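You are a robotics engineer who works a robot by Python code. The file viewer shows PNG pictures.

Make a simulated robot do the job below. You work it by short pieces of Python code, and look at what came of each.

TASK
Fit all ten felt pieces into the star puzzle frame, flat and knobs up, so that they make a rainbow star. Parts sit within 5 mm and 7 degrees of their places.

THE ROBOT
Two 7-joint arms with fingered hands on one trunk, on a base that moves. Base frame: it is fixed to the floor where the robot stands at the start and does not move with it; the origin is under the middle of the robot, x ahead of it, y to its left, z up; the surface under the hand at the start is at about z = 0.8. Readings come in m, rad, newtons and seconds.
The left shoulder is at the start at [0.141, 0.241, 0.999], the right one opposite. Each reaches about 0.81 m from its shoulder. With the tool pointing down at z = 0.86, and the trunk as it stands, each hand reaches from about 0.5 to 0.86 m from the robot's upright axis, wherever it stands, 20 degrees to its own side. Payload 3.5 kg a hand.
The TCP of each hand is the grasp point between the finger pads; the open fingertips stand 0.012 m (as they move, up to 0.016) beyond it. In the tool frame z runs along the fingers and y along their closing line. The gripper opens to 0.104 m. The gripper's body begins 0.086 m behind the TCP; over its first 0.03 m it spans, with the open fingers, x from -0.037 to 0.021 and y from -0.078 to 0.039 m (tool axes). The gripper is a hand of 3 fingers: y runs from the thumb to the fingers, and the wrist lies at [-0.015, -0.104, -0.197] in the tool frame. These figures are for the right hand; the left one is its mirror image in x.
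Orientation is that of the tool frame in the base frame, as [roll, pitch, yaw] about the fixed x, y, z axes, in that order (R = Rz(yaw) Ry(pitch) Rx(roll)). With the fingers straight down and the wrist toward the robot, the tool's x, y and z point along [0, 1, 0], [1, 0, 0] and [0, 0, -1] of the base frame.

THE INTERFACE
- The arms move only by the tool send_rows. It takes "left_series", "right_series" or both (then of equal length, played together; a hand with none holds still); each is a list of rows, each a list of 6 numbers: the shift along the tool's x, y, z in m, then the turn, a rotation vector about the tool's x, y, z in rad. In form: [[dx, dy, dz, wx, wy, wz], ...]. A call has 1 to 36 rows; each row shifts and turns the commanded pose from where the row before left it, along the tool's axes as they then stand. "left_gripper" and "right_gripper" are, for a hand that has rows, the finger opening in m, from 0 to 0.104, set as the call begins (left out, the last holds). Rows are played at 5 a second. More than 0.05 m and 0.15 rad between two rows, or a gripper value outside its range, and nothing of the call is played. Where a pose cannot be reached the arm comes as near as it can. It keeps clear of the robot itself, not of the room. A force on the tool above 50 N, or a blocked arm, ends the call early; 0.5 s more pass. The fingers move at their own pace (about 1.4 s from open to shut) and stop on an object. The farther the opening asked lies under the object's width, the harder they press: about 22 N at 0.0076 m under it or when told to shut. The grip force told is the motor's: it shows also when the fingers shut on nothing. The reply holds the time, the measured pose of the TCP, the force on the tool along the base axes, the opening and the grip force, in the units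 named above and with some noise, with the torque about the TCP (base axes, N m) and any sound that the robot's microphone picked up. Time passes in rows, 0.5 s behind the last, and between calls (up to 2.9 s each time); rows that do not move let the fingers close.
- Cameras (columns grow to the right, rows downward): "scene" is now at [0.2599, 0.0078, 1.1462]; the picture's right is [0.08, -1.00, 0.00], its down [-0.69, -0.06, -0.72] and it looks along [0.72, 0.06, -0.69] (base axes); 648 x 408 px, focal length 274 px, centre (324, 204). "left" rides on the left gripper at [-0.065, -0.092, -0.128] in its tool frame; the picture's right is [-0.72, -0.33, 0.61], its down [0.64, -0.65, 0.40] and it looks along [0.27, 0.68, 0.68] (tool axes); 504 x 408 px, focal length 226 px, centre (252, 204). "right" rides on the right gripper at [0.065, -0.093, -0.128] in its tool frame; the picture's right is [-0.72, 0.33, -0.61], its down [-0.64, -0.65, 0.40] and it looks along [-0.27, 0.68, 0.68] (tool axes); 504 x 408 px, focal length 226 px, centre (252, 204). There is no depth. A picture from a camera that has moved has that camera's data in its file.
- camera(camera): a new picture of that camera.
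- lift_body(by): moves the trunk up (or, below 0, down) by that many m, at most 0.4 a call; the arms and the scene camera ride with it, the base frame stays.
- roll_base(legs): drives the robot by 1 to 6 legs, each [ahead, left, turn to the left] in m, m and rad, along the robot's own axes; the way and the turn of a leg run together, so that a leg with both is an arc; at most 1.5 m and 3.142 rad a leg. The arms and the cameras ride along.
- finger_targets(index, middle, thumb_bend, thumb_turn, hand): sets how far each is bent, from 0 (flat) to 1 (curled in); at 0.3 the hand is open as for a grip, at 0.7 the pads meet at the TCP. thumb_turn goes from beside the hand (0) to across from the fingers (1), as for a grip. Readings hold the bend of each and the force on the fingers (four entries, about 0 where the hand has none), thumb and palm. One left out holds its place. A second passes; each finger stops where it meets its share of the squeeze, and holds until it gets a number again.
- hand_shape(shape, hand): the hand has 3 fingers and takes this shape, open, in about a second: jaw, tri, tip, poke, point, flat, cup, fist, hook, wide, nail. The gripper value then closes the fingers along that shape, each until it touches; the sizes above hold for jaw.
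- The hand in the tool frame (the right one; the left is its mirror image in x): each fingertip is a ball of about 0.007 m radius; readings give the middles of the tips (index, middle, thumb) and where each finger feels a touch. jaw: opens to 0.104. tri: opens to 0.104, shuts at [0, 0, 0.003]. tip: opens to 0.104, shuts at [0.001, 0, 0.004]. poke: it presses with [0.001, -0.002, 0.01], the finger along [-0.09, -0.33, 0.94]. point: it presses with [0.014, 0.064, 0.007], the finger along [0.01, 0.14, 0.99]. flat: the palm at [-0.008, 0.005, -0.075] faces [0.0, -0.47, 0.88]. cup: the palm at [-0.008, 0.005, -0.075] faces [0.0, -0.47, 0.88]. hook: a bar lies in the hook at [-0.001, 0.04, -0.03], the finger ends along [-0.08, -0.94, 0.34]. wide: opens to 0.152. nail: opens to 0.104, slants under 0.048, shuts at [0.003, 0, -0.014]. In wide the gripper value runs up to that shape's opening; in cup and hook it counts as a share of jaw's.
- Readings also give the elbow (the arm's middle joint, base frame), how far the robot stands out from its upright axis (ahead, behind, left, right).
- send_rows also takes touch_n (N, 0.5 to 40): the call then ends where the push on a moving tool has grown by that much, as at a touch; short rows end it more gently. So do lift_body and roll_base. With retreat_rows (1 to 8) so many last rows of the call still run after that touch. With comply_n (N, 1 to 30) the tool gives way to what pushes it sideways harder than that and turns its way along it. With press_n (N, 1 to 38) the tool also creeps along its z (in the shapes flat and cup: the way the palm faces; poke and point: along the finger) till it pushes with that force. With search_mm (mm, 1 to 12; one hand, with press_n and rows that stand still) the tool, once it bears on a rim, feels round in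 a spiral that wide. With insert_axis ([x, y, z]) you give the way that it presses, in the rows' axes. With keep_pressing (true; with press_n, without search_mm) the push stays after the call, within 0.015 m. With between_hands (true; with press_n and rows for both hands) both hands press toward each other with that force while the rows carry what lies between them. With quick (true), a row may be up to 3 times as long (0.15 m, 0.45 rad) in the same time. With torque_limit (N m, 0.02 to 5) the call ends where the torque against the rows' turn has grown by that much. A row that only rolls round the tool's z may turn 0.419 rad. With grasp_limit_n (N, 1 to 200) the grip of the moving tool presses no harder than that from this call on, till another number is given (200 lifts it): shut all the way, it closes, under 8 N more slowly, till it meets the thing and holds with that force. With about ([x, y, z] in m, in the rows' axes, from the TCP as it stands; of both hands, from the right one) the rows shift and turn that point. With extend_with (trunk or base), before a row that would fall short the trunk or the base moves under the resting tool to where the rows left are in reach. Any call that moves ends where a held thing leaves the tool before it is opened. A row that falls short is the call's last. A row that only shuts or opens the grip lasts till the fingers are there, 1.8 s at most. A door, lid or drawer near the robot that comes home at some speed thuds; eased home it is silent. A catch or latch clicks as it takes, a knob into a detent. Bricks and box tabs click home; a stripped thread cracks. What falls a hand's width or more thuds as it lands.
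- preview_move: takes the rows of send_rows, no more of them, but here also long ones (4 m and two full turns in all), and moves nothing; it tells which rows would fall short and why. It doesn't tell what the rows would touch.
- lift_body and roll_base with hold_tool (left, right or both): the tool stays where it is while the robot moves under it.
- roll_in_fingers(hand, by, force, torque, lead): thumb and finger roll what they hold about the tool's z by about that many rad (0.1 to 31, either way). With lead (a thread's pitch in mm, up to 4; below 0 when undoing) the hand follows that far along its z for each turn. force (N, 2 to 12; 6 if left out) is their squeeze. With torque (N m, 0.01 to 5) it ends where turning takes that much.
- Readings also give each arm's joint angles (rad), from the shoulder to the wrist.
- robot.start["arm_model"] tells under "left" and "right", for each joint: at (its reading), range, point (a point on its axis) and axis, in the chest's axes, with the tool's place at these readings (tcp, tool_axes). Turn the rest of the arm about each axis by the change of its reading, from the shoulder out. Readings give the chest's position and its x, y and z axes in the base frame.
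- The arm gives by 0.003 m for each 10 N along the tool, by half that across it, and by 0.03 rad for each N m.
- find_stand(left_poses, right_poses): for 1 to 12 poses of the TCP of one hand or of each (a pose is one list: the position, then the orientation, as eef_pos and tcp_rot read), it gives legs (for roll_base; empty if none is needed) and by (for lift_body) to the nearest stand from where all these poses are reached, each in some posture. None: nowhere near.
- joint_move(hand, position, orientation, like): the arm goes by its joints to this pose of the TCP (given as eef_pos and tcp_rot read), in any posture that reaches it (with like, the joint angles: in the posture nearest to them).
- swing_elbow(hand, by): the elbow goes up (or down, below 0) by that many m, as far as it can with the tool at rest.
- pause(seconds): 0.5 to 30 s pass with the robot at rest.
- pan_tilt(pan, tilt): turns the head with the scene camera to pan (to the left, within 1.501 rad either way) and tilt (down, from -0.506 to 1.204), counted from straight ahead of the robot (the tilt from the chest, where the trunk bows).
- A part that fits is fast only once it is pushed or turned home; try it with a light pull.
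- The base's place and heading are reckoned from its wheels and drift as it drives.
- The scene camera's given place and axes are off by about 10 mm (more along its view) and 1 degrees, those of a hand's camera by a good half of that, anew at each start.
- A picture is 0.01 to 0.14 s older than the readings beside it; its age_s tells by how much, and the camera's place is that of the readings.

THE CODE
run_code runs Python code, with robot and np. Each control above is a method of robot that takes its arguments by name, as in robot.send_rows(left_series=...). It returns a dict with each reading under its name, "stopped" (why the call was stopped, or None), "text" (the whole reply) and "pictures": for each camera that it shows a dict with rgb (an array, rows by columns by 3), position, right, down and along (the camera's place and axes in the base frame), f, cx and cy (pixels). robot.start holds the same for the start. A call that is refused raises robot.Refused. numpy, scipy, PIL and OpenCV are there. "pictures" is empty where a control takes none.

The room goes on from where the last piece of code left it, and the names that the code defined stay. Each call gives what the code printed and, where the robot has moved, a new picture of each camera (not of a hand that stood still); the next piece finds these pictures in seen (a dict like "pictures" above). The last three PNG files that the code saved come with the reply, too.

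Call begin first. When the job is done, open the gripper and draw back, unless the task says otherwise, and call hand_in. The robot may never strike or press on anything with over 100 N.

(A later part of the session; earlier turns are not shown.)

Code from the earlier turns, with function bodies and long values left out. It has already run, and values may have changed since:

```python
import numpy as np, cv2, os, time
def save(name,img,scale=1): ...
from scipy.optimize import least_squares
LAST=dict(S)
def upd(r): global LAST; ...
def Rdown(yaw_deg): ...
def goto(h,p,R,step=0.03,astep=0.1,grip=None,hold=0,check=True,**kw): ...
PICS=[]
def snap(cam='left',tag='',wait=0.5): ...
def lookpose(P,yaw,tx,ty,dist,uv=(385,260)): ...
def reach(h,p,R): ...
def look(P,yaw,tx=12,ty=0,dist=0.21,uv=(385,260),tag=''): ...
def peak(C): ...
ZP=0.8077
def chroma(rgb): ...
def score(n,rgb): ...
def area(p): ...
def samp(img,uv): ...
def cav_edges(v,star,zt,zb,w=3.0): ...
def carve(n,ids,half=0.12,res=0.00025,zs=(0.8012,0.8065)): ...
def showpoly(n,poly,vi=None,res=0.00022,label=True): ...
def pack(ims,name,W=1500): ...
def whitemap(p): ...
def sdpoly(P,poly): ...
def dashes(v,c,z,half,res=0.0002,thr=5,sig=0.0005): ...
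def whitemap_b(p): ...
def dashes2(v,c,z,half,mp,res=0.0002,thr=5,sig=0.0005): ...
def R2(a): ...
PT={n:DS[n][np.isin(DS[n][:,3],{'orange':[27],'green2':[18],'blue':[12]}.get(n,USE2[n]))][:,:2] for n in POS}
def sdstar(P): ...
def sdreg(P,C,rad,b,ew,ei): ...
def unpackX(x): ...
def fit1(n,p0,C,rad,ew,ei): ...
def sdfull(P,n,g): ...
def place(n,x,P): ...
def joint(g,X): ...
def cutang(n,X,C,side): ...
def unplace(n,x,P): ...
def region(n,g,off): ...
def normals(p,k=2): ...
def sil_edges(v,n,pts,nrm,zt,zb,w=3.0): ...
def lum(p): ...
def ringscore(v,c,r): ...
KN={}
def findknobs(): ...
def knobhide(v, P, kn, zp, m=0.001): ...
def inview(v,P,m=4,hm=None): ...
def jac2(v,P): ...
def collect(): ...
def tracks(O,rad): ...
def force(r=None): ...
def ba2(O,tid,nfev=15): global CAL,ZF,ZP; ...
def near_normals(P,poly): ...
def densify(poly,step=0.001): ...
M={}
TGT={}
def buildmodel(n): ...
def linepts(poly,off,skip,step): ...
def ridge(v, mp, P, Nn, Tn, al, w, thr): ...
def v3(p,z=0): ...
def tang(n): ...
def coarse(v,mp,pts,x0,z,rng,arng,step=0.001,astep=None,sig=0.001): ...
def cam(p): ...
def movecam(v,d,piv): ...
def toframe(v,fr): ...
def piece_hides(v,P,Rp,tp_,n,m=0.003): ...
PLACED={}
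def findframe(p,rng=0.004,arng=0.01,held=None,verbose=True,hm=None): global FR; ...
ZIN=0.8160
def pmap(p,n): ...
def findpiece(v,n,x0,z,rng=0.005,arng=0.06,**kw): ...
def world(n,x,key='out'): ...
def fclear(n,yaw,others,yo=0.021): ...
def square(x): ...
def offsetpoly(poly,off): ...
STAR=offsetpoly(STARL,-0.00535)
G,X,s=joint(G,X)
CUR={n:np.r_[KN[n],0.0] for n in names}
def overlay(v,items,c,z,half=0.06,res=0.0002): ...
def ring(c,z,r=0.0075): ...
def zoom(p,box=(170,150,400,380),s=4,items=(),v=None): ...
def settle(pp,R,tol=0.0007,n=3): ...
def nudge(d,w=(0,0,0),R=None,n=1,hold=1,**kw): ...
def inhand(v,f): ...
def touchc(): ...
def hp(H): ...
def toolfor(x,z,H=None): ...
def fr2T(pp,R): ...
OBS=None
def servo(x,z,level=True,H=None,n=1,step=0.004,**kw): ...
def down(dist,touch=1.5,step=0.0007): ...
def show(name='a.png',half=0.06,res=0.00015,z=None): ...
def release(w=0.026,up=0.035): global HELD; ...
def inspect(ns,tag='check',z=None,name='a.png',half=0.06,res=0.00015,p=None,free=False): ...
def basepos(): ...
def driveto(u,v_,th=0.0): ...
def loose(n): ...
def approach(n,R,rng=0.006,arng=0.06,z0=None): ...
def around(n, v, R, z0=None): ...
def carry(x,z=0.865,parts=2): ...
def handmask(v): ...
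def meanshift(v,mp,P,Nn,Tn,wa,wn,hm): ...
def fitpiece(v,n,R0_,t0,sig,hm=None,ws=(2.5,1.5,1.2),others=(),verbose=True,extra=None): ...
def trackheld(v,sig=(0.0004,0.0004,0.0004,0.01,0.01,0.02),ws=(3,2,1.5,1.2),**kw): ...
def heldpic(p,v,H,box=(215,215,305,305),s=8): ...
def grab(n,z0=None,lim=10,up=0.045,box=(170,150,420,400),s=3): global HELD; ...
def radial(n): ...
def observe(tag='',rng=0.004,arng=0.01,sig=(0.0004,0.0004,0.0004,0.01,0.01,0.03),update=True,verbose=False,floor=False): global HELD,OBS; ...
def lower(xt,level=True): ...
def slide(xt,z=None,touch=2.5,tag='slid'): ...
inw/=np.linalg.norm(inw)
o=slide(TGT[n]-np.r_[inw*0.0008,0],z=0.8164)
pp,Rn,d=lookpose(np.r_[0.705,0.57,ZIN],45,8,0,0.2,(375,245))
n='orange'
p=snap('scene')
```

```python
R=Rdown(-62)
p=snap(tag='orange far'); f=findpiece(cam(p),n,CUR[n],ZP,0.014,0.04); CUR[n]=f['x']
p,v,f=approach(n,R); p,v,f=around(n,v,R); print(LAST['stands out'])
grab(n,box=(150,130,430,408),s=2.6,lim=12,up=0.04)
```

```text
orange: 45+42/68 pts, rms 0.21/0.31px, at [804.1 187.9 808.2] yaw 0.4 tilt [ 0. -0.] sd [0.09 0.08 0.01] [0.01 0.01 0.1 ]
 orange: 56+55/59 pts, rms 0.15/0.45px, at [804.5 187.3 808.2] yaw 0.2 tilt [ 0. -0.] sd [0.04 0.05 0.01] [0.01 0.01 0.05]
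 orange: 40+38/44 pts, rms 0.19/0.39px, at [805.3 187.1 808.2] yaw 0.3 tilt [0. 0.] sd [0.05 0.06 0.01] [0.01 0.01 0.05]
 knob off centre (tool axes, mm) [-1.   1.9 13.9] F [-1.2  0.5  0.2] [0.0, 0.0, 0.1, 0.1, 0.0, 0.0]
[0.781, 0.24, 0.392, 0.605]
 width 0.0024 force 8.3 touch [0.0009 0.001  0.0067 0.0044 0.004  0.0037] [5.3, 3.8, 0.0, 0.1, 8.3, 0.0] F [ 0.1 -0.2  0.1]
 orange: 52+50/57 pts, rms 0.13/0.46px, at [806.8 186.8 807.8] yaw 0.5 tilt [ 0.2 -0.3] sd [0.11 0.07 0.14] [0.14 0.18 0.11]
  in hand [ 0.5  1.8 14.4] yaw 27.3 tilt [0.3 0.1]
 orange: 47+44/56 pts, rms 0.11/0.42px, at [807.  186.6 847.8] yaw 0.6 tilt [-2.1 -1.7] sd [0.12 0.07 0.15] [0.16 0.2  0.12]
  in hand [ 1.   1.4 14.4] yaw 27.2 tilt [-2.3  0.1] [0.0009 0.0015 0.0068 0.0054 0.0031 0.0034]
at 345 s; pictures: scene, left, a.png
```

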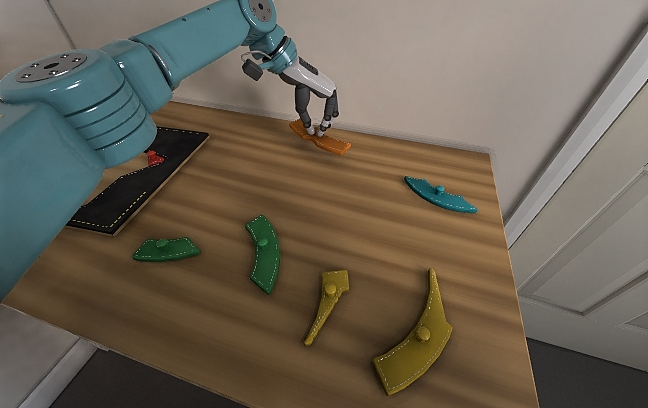

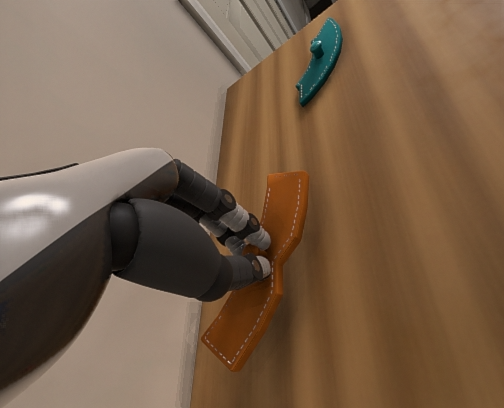

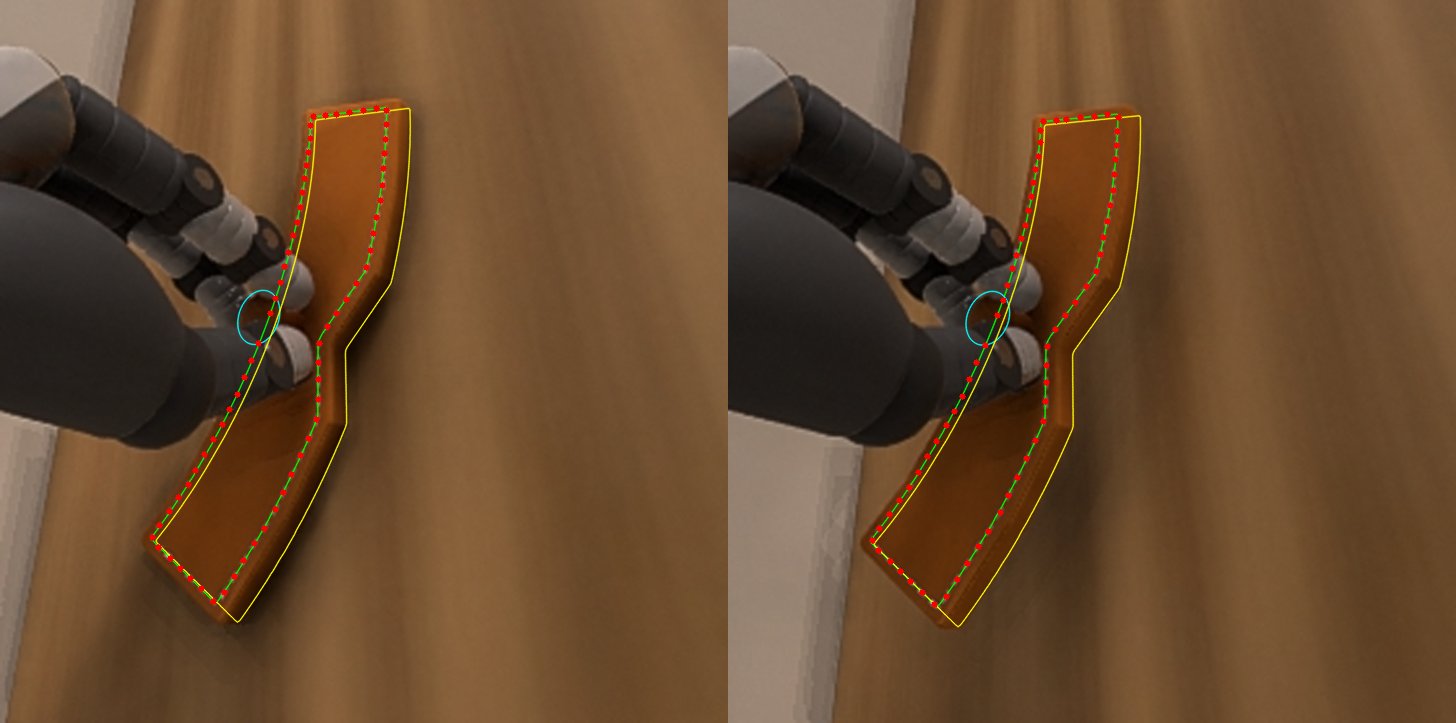

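```python
def clear(n,x,others=None):
    P=world(n,x)[::2]; P=P[np.min(np.linalg.norm(P[:,None]-STAR[1::2][None],axis=2),1)>0.016]
    c={'wall':-sdstar(P).max()}
    for k,xk in PLACED.items():
        if k!=n and np.linalg.norm(xk[:2]-x[:2])<0.16:
            d=sdpoly(P,world(k,xk)[::2]).min()
            if d<0.01: c[k]=d
    return c
def entry(n,maxoff=0.004,maxang=0.03):
    from scipy.optimize import minimize
    def f(d):
        x=TGT[n]+d*[1e-3,1e-3,0.02]; c=np.array(list(clear(n,x).values()))*1000
        return np.log(np.exp(-c*4).sum())/4+0.03*np.linalg.norm(d)+max(0,np.linalg.norm(d[:2])-maxoff*1000)+max(0,abs(d[2])-maxang/0.02)
    best=min((minimize(f,d0,method='Nelder-Mead',options=dict(xatol=0.05,fatol=0.005,initial_simplex=d0+np.vstack([np.zeros(3),np.eye(3)*0.8]))) for d0 in(np.zeros(3),np.r_[radial(n)*2,0],np.r_[-radial(n)*2,0])),key=lambda s:s.fun)
    x=TGT[n]+best.x*[1e-3,1e-3,0.02]; print('entry',((x-TGT[n])*[1000,1000,57.3]).round(2),{k:round(v*1000,2) for k,v in clear(n,x).items()}); return x
goto('left',np.array([0.68,0.26,0.885]),Rdown(-20),check=False)
goto('left',np.array([0.66,0.27,0.885]),Rdown(40),check=False)
driveto(0.055,0.255)
xe=entry(n)
if carry(xe,0.862,2):
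    o=observe('hover',0.02,0.04,sig=(0.001,0.001,0.001,0.04,0.04,0.06),verbose=True); save('b.png',heldpic(o['p'],o['v'],o['H'],(150,130,430,408),3))
```

```text
base [0.1275, 0.2287, -0.262] None stands [0.638, 0.24, 0.518, 0.605]
[0.061  0.2546 0.0115]
entry [-0.58  0.32 -0.02] {'wall': np.float64(1.17), 'red2': np.float64(1.81), 'red1': np.float64(2.08)}
 yaw [ 40. 110.]
 stands [0.648, 0.24, 0.478, 0.605] elbow [0.43 0.66 1.11]
 stands [0.722, 0.24, 0.434, 0.605] elbow [0.46 0.62 1.11]
 frame: 152/159 pts, rms 0.10px, FR [-3.2  3.3] 0.23deg, dz -0.0, tilt [0. 0.], sd [0.05 0.07 0.07]
hover: off [ 2.14 -1.96] (radial 2.85, along -0.56) 1.12 deg, z 861.5, tilt [-2.2  1. ], pts 46 rms 0.15, in hand [ 0.3  1.5 13.9] yaw 25.6 tilt [-0.6  1.5], F [-0.4 -0.  -1. ] grip 8.4, frame 152 [-3.2  3.3] 0.23
at 356 s; pictures: scene, right, left, b.png
```

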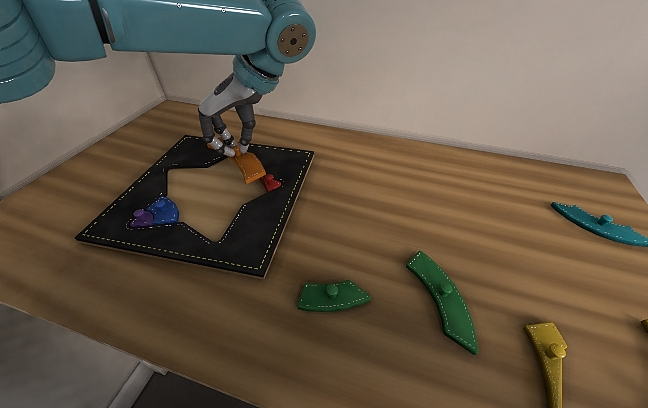

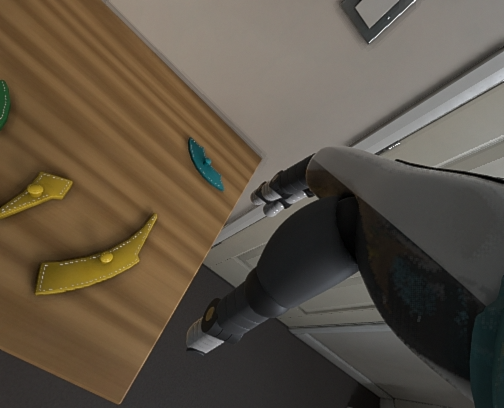

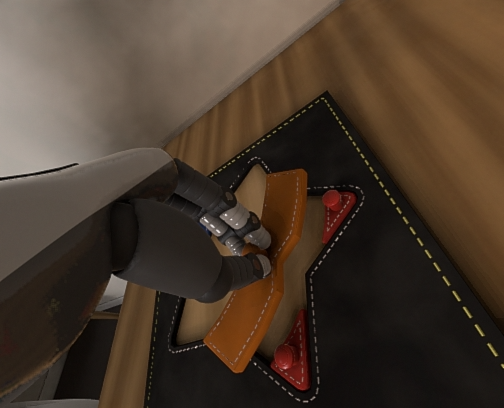

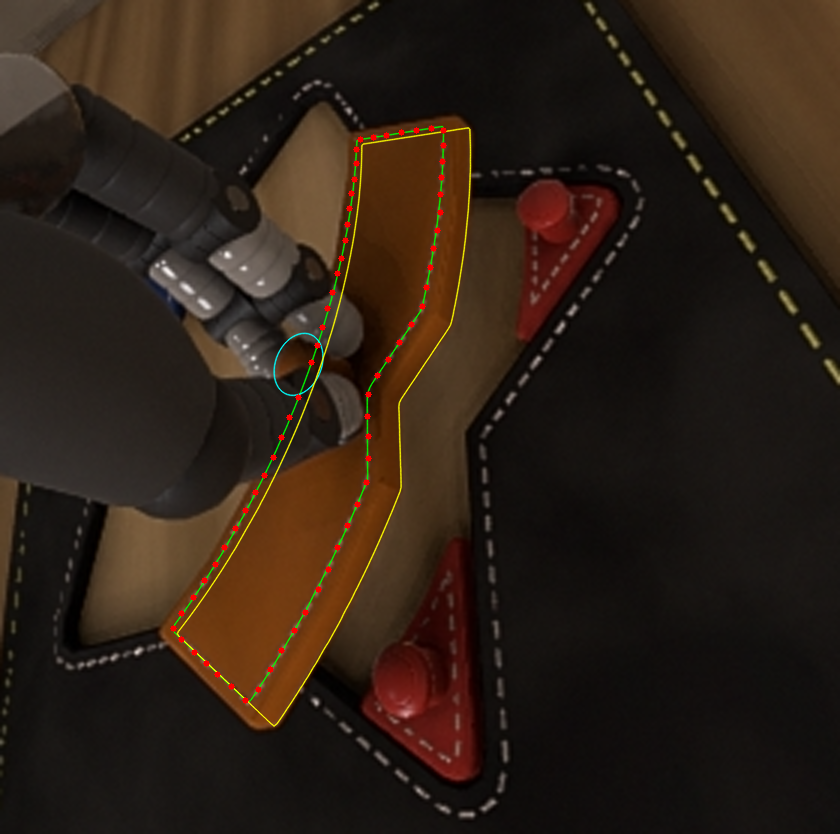

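```python
def wrap(a): return (a+np.pi)%(2*np.pi)-np.pi
def align(xt,z,tol=0.00035,atol=0.004,nmax=6,level=True):
    for k in range(nmax):
        servo(xt,z,level=level,touch_n=3) if abs(OBS['t'][2]-z)<0.01 else servo(xt,z,level=level)
        o=observe(f'align{k}')
        if np.linalg.norm(o['x'][:2]-xt[:2])<tol and abs(wrap(o['x'][2]-xt[2]))<atol and abs(o['t'][2]-z)<0.001 and (not level or np.abs(o['R'][:2,2]).max()<0.009): break
    return o
xe=TGT[n]-np.r_[radial(n)*0.0015,0]; print(clear(n,xe))
servo(xe,0.84); o=observe('mid')
o=align(xe,0.8255)
show(half=0.1,res=0.0002)
```

```text
{'wall': np.float64(0.0010295840949907326), 'red2': np.float64(0.002609640058929369), 'red1': np.float64(0.0028737681265105135)}
mid: off [-1.48  0.34] (radial -1.44, along -0.48) 0.03 deg, z 840.7, tilt [-0.   0.2], pts 46 rms 0.15, in hand [ 0.4  1.4 13.9] yaw 25.6 tilt [-0.8  1.7], F [-0.2  0.  -0.5] grip 8.5, frame 155 [-3.7  4.6] 0.14
align0: off [-2.21  1.09] (radial -2.46, along -0.22) 0.02 deg, z 825.5, tilt [-0.   0.2], pts 47 rms 0.16, in hand [ 0.4  1.5 14. ] yaw 25.6 tilt [-0.9  1.7], F [ 0.6 -0.   0. ] grip 8.0, frame 155 [-3.6  4.3] 0.24
align1: off [-0.52  1.22] (radial -1.07, along 0.77) 0.03 deg, z 825.5, tilt [ 0.1 -0.2], pts 48 rms 0.16, in hand [ 0.4  1.4 13.9] yaw 25.6 tilt [-0.9  1.7], F [ 0.1 -0.1 -1.4] grip 8.6, frame 154 [-3.5  3.4] 0.37
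align2: off [-1.49  1.03] (radial -1.81, along 0.11) 0.06 deg, z 825.4, tilt [ 0.2 -0.2], pts 47 rms 0.16, in hand [ 0.4  1.5 14. ] yaw 25.6 tilt [-0.9  1.7], F [ 0.   0.7 -0.4] grip 8.4, frame 152 [-4.7  4.1] 0.35
at 362 s; pictures: scene, left, a.png
```

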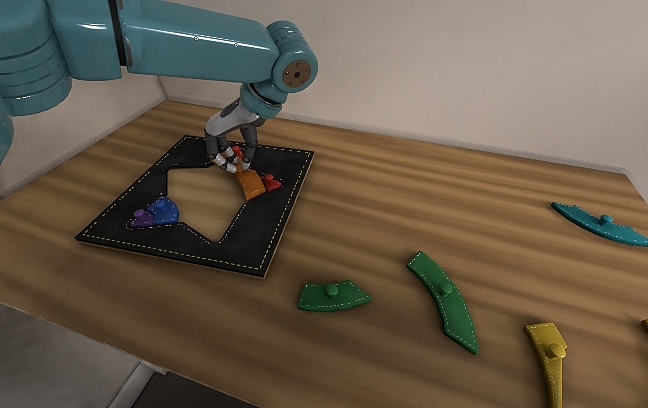

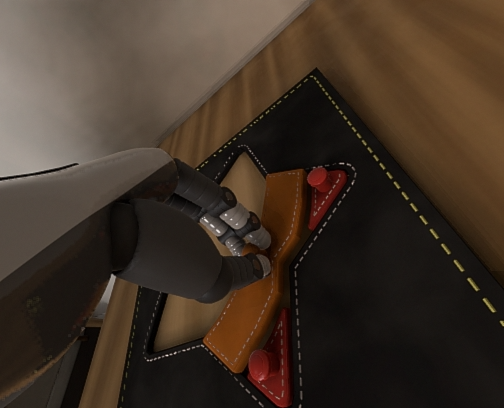

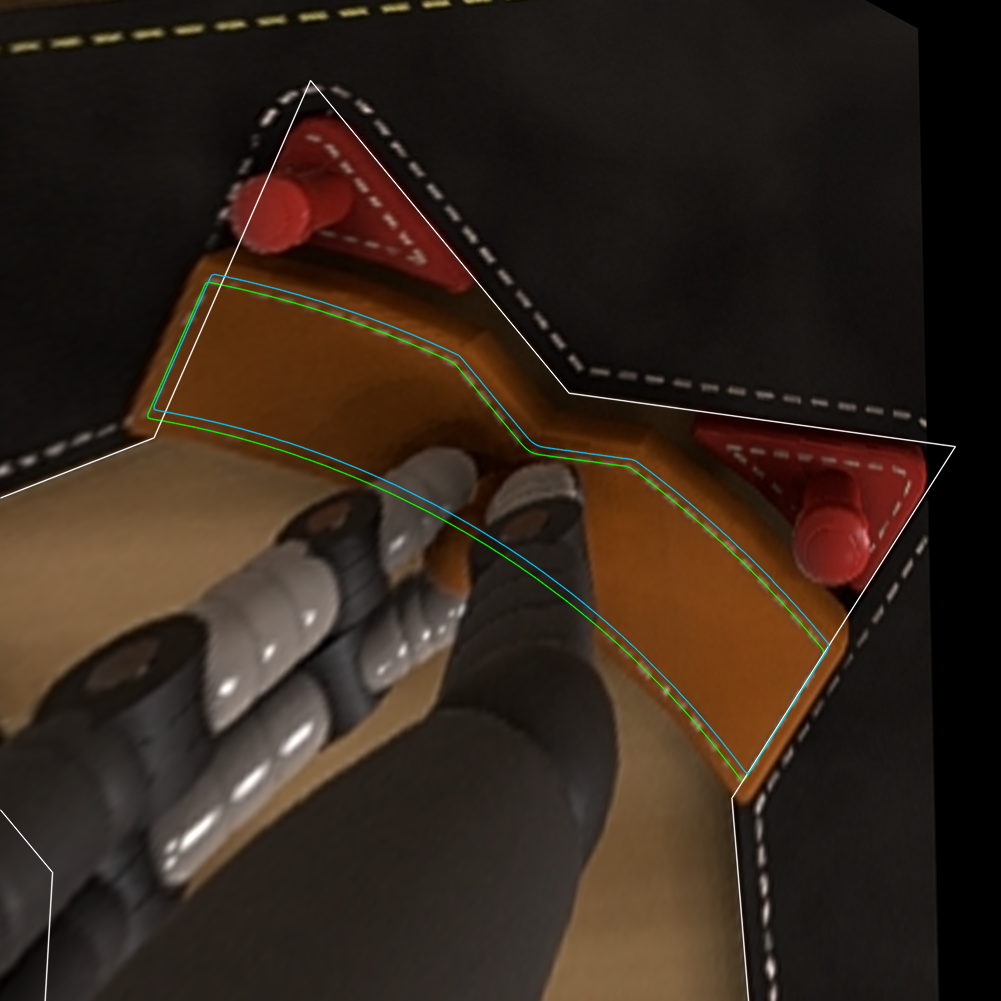

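```python
down(0.005,touch=2); o=observe('enter',sig=(0.0006,0.0006,0.0006,0.03,0.03,0.03))
if np.abs(o['R'][:2,2]).max()<0.015 and o['t'][2]<0.8215:
    down(o['t'][2]-0.8166,touch=2); o=observe('in',sig=(0.0006,0.0006,0.0006,0.03,0.03,0.03))
show(half=0.1,res=0.0002)
```

```text
down: no touch
enter: off [-1.52  0.84] (radial -1.73, along -0.07) -1.78 deg, z 820.4, tilt [0.5 1.1], pts 46 rms 0.16, in hand [ 0.7  1.3 13.8] yaw 27.5 tilt [-1.7  2.8], F [ 0.4  0.3 -0.4] grip 8.8, frame 156 [-3.3  4.4] 0.24
at 365 s; pictures: scene, left, a.png
```

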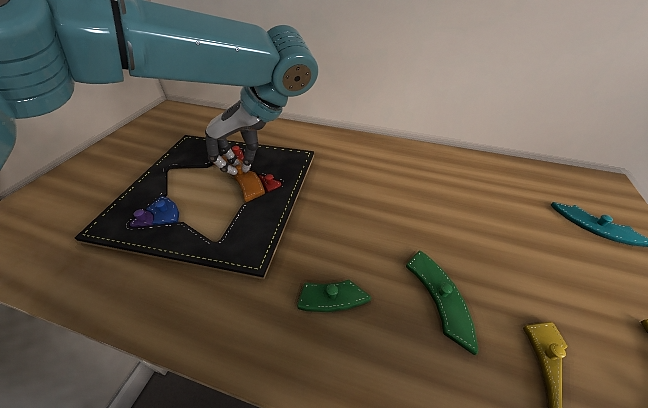

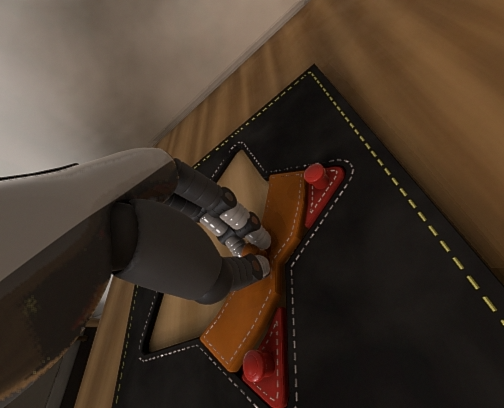

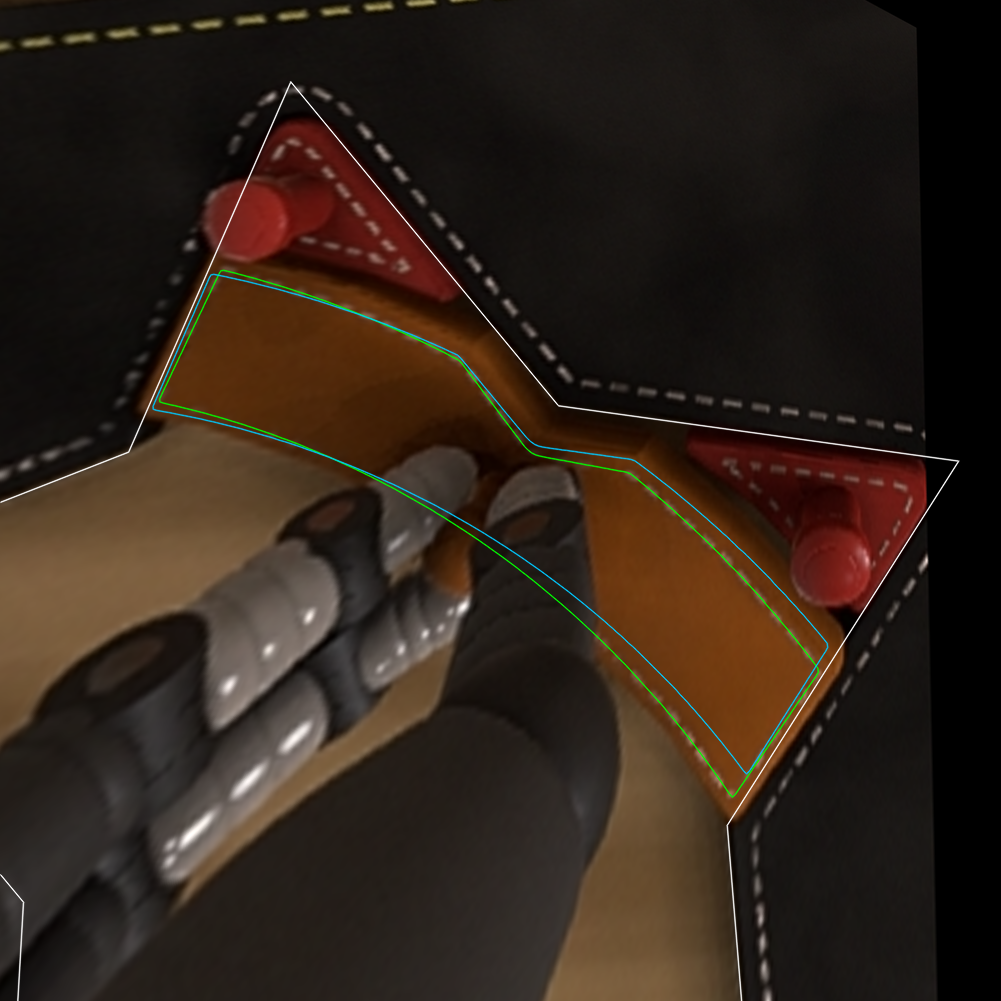

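```python
def along(n): r=radial(n); return np.array([-r[1],r[0]])
def ends(o):
    n=o['H'][0]; P=v3(M[n]['out'],-0.008)@o['R'].T+o['t']; a=(P[:,:2]-o['t'][:2])@along(n)
    L=P[a>a.max()-0.02]; Rr=P[a<a.min()+0.02]
    print(f"   bottom z: left end {L[:,2].mean()*1000:.1f}, right end {Rr[:,2].mean()*1000:.1f}, min {P[:,2].min()*1000:.1f} max {P[:,2].max()*1000:.1f}; wall gap left {-sdstar(L[:,:2]).max()*1000:.2f} right {-sdstar(Rr[:,:2]).max()*1000:.2f}")
ends(o)
SB=(0.0006,0.0006,0.0006,0.03,0.03,0.03)
nudge([0,0,0.003]); o=observe('up',sig=SB); ends(o)
xe=TGT[n]+np.r_[-radial(n)*0.001+along(n)*0.0005,0]
o=align(xe,0.8245,tol=0.0003); ends(o)
down(0.004,touch=2); o=observe('enter',sig=SB); ends(o)
```

```text
bottom z: left end 810.8, right end 813.9, min 810.7 max 814.0; wall gap left 0.76 right 0.68
up: off [-1.93 -0.33] (radial -1.47, along -1.29) -1.84 deg, z 822.8, tilt [0.4 0.2], pts 48 rms 0.13, in hand [ 0.5  1.2 13.8] yaw 27.5 tilt [-1.3  2. ], F [-0.5  0.5 -0.4] grip 8.3, frame 148 [-2.4  4. ] 0.36
   bottom z: left end 814.3, right end 815.3, min 814.2 max 815.4; wall gap left 1.85 right -0.44
align0: off [-0.01  1.35] (radial -0.71, along 1.15) 0.69 deg, z 824.5, tilt [-0.4 -0.4], pts 46 rms 0.13, in hand [ 0.4  1.3 13.9] yaw 26.7 tilt [-0.8  1.7], F [-0.1  0.6 -0.1] grip 7.7, frame 156 [-3.1  3.4] 0.36
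align1: off [-0.26  1.26] (radial -0.88, along 0.94) 0.22 deg, z 824.3, tilt [ 0.1 -0.2], pts 45 rms 0.14, in hand [ 0.4  1.3 13.9] yaw 26.7 tilt [-0.8  1.7], F [ 0.9  0.8 -0.1] grip 9.0, frame 153 [-3.1  3.5] 0.29
align2: off [-0.13  0.87] (radial -0.57, along 0.68) -0.31 deg, z 825.1, tilt [-0.1  0.3], pts 44 rms 0.14, in hand [ 0.4  1.3 13.9] yaw 26.7 tilt [-0.8  1.7], F [-0.9  0.2 -0.9] grip 8.6, frame 155 [-2.8  3.9] 0.15
align3: off [-1.39  1.41] (radial -1.92, along 0.49) 0.21 deg, z 823.9, tilt [ 0.1 -0.2], pts 44 rms 0.14, in hand [ 0.4  1.3 13.9] yaw 26.7 tilt [-0.8  1.7], F [ 0.9 -0.1 -0.1] grip 8.6, frame 153 [-3.2  2.7] 0.23
align4: off [-1.24  1.28] (radial -1.73, along 0.45) 0.03 deg, z 824.8, tilt [-0.1  0.7], pts 43 rms 0.13, in hand [ 0.3  1.4 13.9] yaw 26.4 tilt [-1.   2.1], F [-0.1 -0.9 -0.5] grip 8.2, frame 154 [-3.3  3.6] 0.22
align5: off [0.06 0.89] (radial -0.41, along 0.79) 0.06 deg, z 823.7, tilt [0.1 0. ], pts 42 rms 0.12, in hand [ 0.3  1.4 13.9] yaw 26.4 tilt [-1.   2.2], F [-0.1 -0.1 -1.2] grip 8.6, frame 147 [-3.1  4.5] 0.23
   bottom z: left end 815.6, right end 815.8, min 815.6 max 815.9; wall gap left 0.37 right 1.96
 down: no touch
enter: off [-0.    1.01] (radial -0.53, along 0.86) 0.08 deg, z 820.2, tilt [ 0.2 -0. ], pts 42 rms 0.13, in hand [ 0.4  1.4 14. ] yaw 26.4 tilt [-1.   2.1], F [ 0.8 -0.3 -0.7] grip 8.7, frame 155 [-3.   3.1] 0.22
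   bottom z: left end 812.1, right end 812.3, min 812.1 max 812.4; wall gap left 0.28 right 2.02
at 375 s; pictures: scene
```

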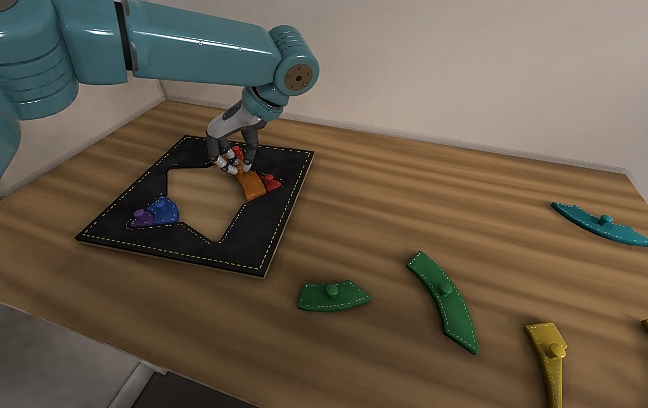

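```python
down(o['t'][2]-0.8168,touch=2); o=observe('in',sig=SB); ends(o)
o=slide(TGT[n]+np.r_[radial(n)*0.0005+along(n)*0.0003,0],z=0.8166); ends(o)
if np.abs(o['R'][:2,2]).max()<0.015 and o['t'][2]<0.8178:
    release(w=0.024)
    pp,Rn,d=lookpose(np.r_[0.668,0.56,ZIN],60,8,0,0.24,(375,235))
    goto('left',pp,Rn,grip=0.03,hold=1,check=False)
    v=inspect(['red1','red2','orange'],half=0.1,res=0.00025)
```

```text
down: no touch
in: off [0.06 1.02] (radial -0.48, along 0.91) 0.04 deg, z 817.8, tilt [0.1 0. ], pts 41 rms 0.13, in hand [ 0.3  1.4 14. ] yaw 26.4 tilt [-1.   2.2], F [-0.  -0.7 -0.5] grip 8.7, frame 164 [-3.9  3.4] 0.23
   bottom z: left end 809.7, right end 809.9, min 809.7 max 810.0; wall gap left 0.25 right 2.08
slid: off [0.34 0.04] (radial 0.27, along 0.21) -0.17 deg, z 816.6, tilt [0.1 0.4], pts 47 rms 0.15, in hand [ 0.4  1.3 13.7] yaw 26.6 tilt [-1.1  2.5], F [-0.2  1.5  1.5] grip 8.3, frame 163 [-3.2  4.1] 0.23
   bottom z: left end 808.2, right end 809.1, min 808.1 max 809.2; wall gap left 1.05 right 1.35
 opened 0.0251 [ 0.1 -0.2  3.5] [0.0, 0.0, 0.1, 0.0, 2.2, 0.0]
 frame: 173/174 pts, rms 0.10px, FR [-5.2  3.2] 0.25deg, dz 0.5, tilt [-0.03 -0.06], sd [0.09 0.09 0.06]
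red1: off [ 0.31 -0.06] mm 0.70 deg, pts 11 sd [0.16 0.14] | free fit z 817.9+-3.2 tilt [0.3 0.4]+-[3.2 3.1]
red2: off [-0.41 -0.23] mm 0.23 deg, pts 17 sd [0.05 0.05] | free fit z 817.6+-1.1 tilt [ 3.2 -1.2]+-[2.2 3.1]
orange: off [0.11 0.14] mm -0.46 deg, pts 70 sd [0.04 0.05] | free fit z 817.0+-0.2 tilt [0.8 0.4]+-[0.4 0.7]
at 385 s; pictures: scene, left, a.png
```

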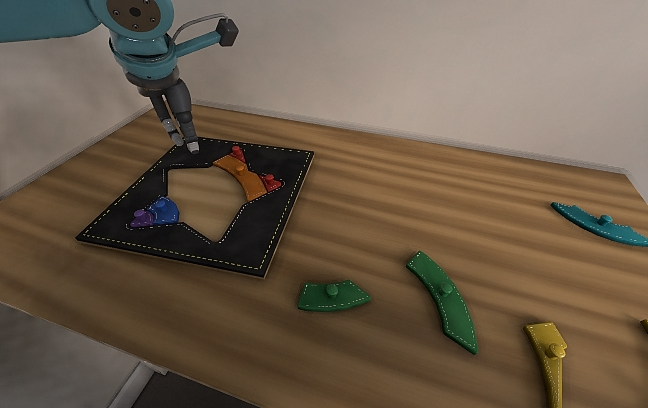

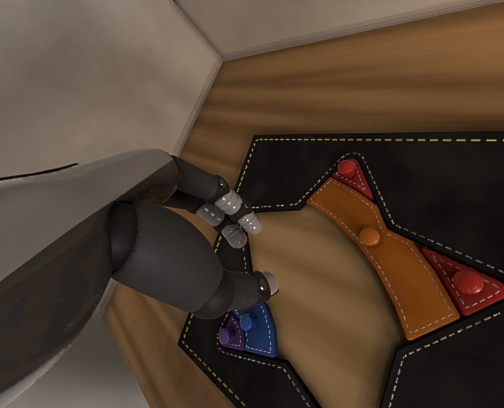

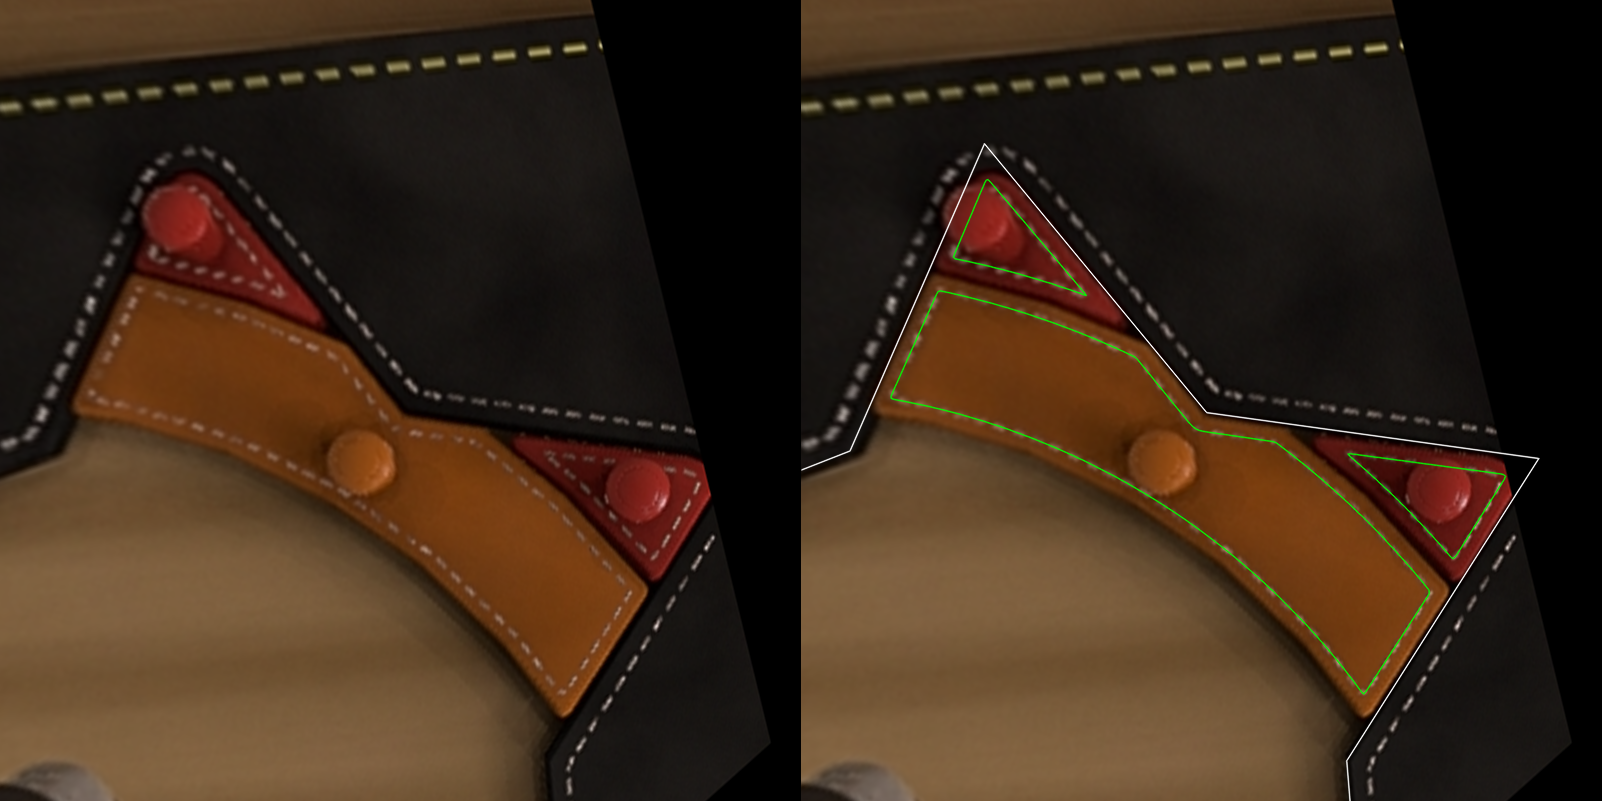

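```python
goto('left',np.array([0.68,0.50,0.91]),Rdown(-10),check=False)
driveto(0.06,-0.27)
n='teal'; CUR[n]=loose(n)
p=snap(tag='teal far'); f=findpiece(cam(p),n,CUR[n],ZP,0.02,0.05); 
if f: CUR[n]=f['x']
for y in(-85,-95,-105): print('pick',y,reach('left',np.r_[CUR[n][:2],0.865],Rdown(y)))
```

```text
base [-0.0197, -0.2805, -0.264] None stands [0.686, 0.24, 0.534, 0.606]
[ 0.0568 -0.2754  0.0095]
 teal: 36+35/48 pts, rms 0.12/0.42px, at [749.1 -79.5 808.2] yaw 0.4 tilt [ 0. -0.] sd [0.08 0.1  0.01] [0.01 0.01 0.13]
pick -85 (True, 'every row is in reach')
pick -95 (True, 'every row is in reach')
pick -105 (False, 'left hand would fall short: row 12 (row 12: the arm is stretched; short by 0.008 m and 0.122 rad; the last pose is in reach with the trunk moved by -0.1 m; with extend_with the robot looks for a place from which the rows are in reach)')
at 391 s; pictures: scene, right, left
```

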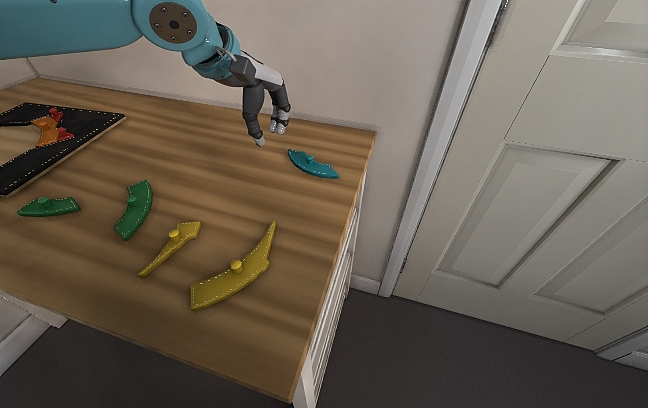

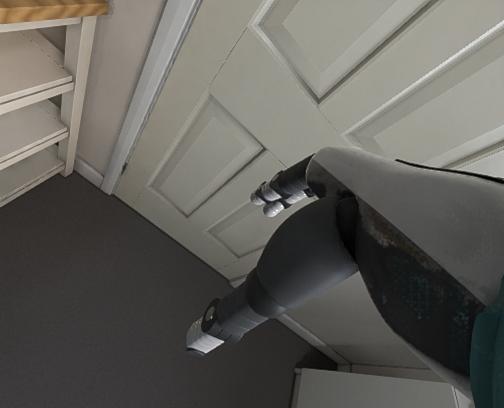

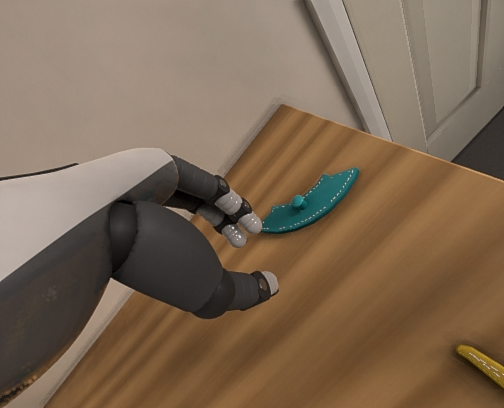

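```python
p=look([*CUR[n][:2],0.81],0,12,dist=0.2,tag='teal top'); v=cam(p)
f=findpiece(v,n,CUR[n],ZP); CUR[n]=f['x']
save('b.png',overlay(v,[(v3(world(n,f['x'],'st'),ZP),(0,255,0)),(v3(world(n,f['x'],'out'),ZP),(255,255,0)),(ring(f['x'],ZP+0.0142),(255,0,255))],f['x'][:2],ZP,0.075,0.00015))
R=Rdown(-92)
p,v,f=approach(n,R); p,v,f=around(n,v,R); print(LAST['stands out'])
grab(n,box=(150,130,430,408),s=2.6,lim=12,up=0.04)
```

```text
133 teal top 0 [ 0.797 -0.014  0.867] [-0.063  -0.0914 -0.1294] [-0.05  0.26  0.04] [0.807, 0.24, 0.424, 0.605]
 teal: 56+53/57 pts, rms 0.15/0.44px, at [750.6 -79.3 808.2] yaw 0.3 tilt [-0.  0.] sd [0.03 0.05 0.01] [0.01 0.01 0.04]
 teal: 39+37/41 pts, rms 0.19/0.54px, at [750.8 -79.8 808.2] yaw 0.2 tilt [-0.  0.] sd [0.05 0.07 0.01] [0.01 0.01 0.07]
 teal: 35+35/37 pts, rms 0.24/0.61px, at [750.6 -79.8 808.2] yaw 0.0 tilt [0. 0.] sd [0.05 0.07 0.01] [0.01 0.01 0.08]
 knob off centre (tool axes, mm) [-0.3 -0.6 14.1] F [ 0.2 -0.1 -0.5] [0.0, 0.0, 0.0, 0.0, 0.0, 0.0]
[0.756, 0.24, 0.372, 0.605]
 width 0.0058 force 12.0 touch [-0.001   0.0001  0.0074  0.0054  0.0062  0.0027] [8.5, 7.1, 0.1, 0.1, 11.5, 0.1] F [0.5 0.  0.7]
 teal: 40+39/41 pts, rms 0.13/0.37px, at [750.  -81.2 809.9] yaw -0.4 tilt [-0.2 -0.1] sd [0.11 0.11 0.2 ] [0.24 0.24 0.13]
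  in hand [-0.8 -0.1 12.6] yaw -1.4 tilt [-0.4  0.3]
 teal: 41+38/41 pts, rms 0.09/0.31px, at [750.4 -81.  848. ] yaw -0.7 tilt [ 0.6 -0.5] sd [0.1  0.1  0.18] [0.22 0.25 0.13]
  in hand [-0.9 -0.2 12.5] yaw -1.2 tilt [0.3 0.7] [-0.001  -0.0013  0.0076  0.0038  0.0051  0.0034]
at 408 s; pictures: scene, left, b.png, a.png
```

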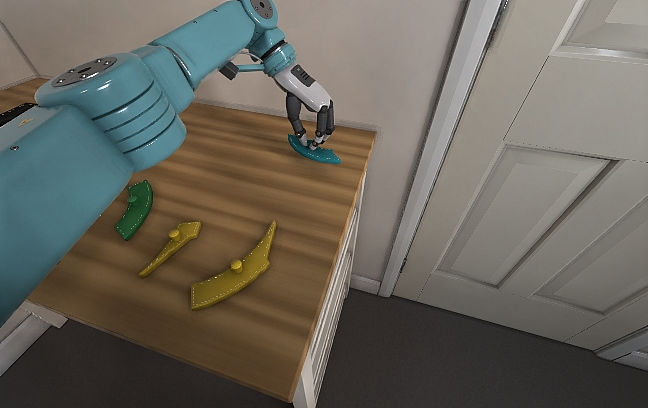

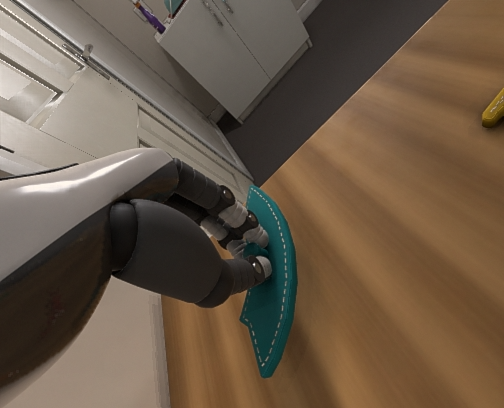

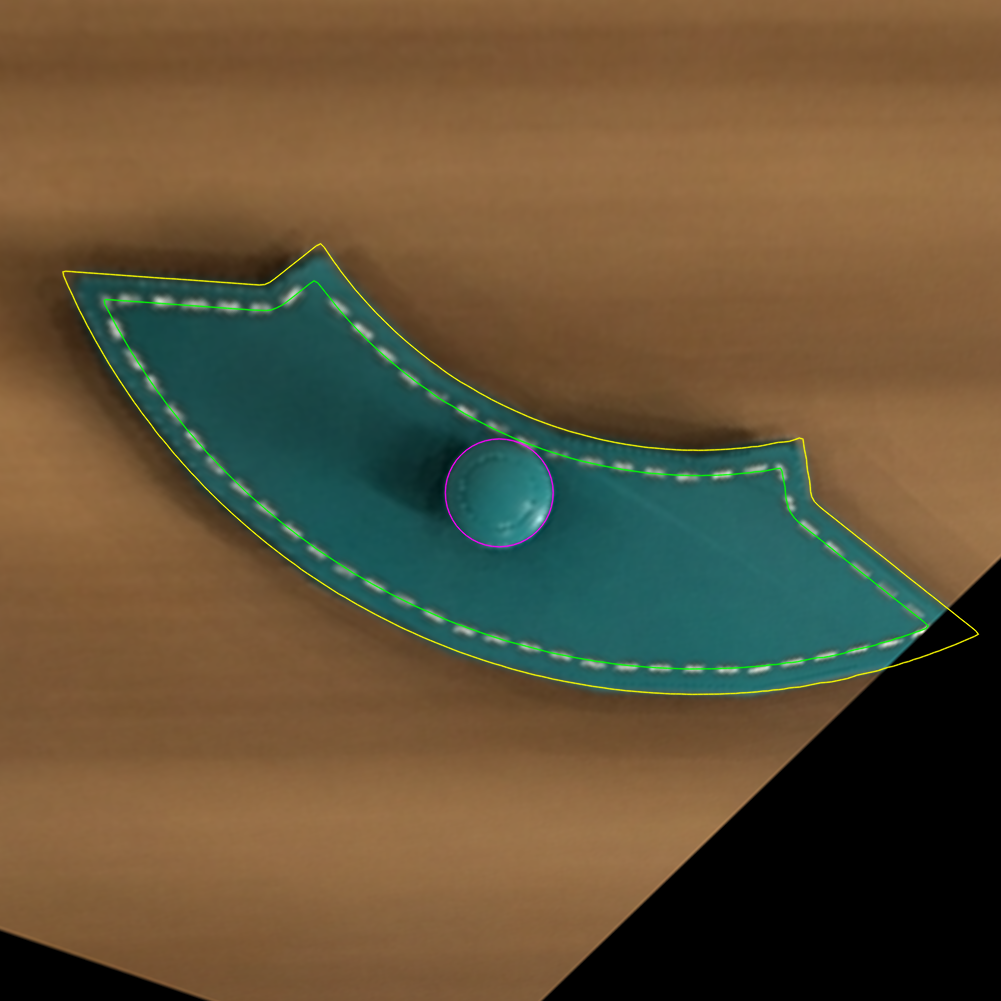

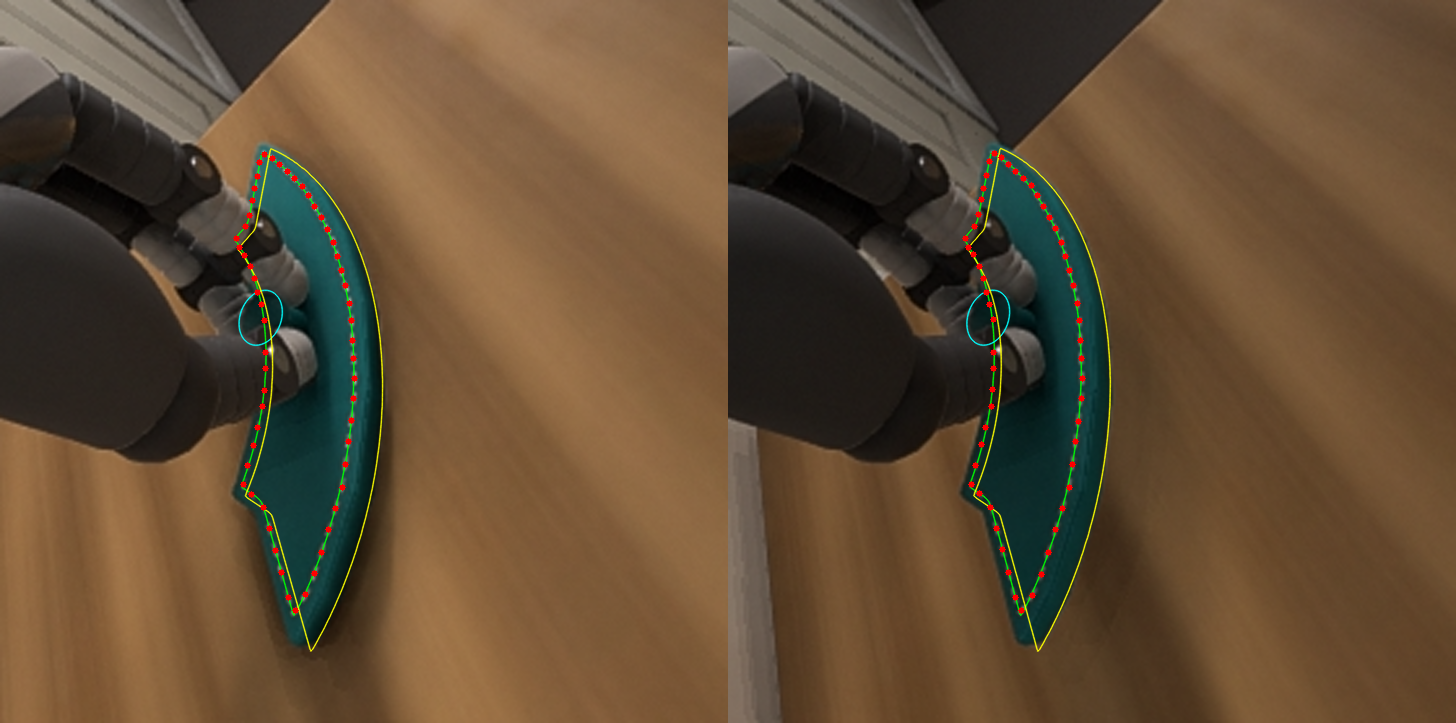

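```python
def scalecheck(n,ids,x):
    out=[]
    for i in ids:
        v=cam(PICS[i]); f=findpiece(v,n,x,ZP,0.003,0.02,verbose=False)
        g=fitpiece(v,n,f['R'],f['t'],[0.01,0.01,0.01,0.003,0.003,0.1],verbose=False)
        s=(v['position'][2]-ZP)/(v['position'][2]-g['t'][2]); out.append(s); print(i,g['t'][2].round(4),round(s,4),g['rms'].round(2))
    return np.mean(out)
def rescale(n,s):
    PT[n]=KN[n]+(PT[n]-KN[n])*s
    r=least_squares(lambda x:sdfull(place(n,x,PT[n]),n,G)*1000,X[n],loss='soft_l1',f_scale=0.3,x_scale=[1e-3,1e-3,.02]); old=TGT[n].copy(); X[n]=r.x; buildmodel(n)
    print('fit',np.median(np.abs(r.fun)).round(3),r.cost.round(2),((TGT[n]-old)*[1000,1000,57.3]).round(2))
sc=scalecheck(n,[133,134,135],CUR[n]); rescale(n,1.0); rescale(n,sc)
v=cam(PICS[-1]); f,H=trackheld(v,(0.002,0.002,0.002,0.03,0.03,0.04)); HELD=H; print(hp(H))
goto('left',np.array([0.68,-0.02,0.885]),Rdown(-40),check=False)
goto('left',np.array([0.64,0.02,0.885]),Rdown(30),check=False)
driveto(0.045,0.255)
xe=TGT[n]+np.r_[radial(n)*0.007,0]; print(clear(n,xe))
if carry(xe,0.862,2):
    o=observe('hover',0.02,0.04,sig=(0.001,0.001,0.001,0.04,0.04,0.06),verbose=True); save('b.png',heldpic(o['p'],o['v'],o['H'],(150,130,430,408),3))
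```

```text
133 0.8089 1.0038 0.11
134 0.8099 1.0105 0.1
135 0.8101 1.014 0.1
fit 0.131 1.11 [ 0.    0.01 -0.  ]
fit 0.242 1.88 [-0.11 -0.04  0.01]
 teal: 41+38/41 pts, rms 0.09/0.31px, at [750.9 -81.8 846.8] yaw -0.6 tilt [ 0.6 -0.5] sd [0.11 0.1  0.19] [0.22 0.26 0.13]
in hand [-0.3  0.6 13.6] yaw -1.2 tilt [0.3 0.7]
base [0.1153, 0.2335, -0.269] None stands [0.627, 0.24, 0.543, 0.605]
[0.0479 0.256  0.0045]
{'wall': np.float64(0.004659916077912397), 'blue': np.float64(0.007034238787486208)}
 yaw [30. 78.]
 stands [0.594, 0.24, 0.543, 0.605] elbow [0.36 0.73 1.07]
 stands [0.581, 0.24, 0.544, 0.605] elbow [0.35 0.73 1.1 ]
 frame: 136/139 pts, rms 0.11px, FR [1.2 5.5] 0.34deg, dz 0.8, tilt [-0.03  0.04], sd [0.07 0.06 0.07]
hover: off [-0.04 -6.8 ] (radial 3.73, along -5.68) -1.13 deg, z 862.7, tilt [-0.8  0.7], pts 39 rms 0.14, in hand [-0.5  0.8 13.8] yaw -0.0 tilt [1.1 0.9], F [ 0.3  0.2 -0.1] grip 11.9, frame 136 [1.2 5.5] 0.34
at 420 s; pictures: scene, right, left, b.png
```

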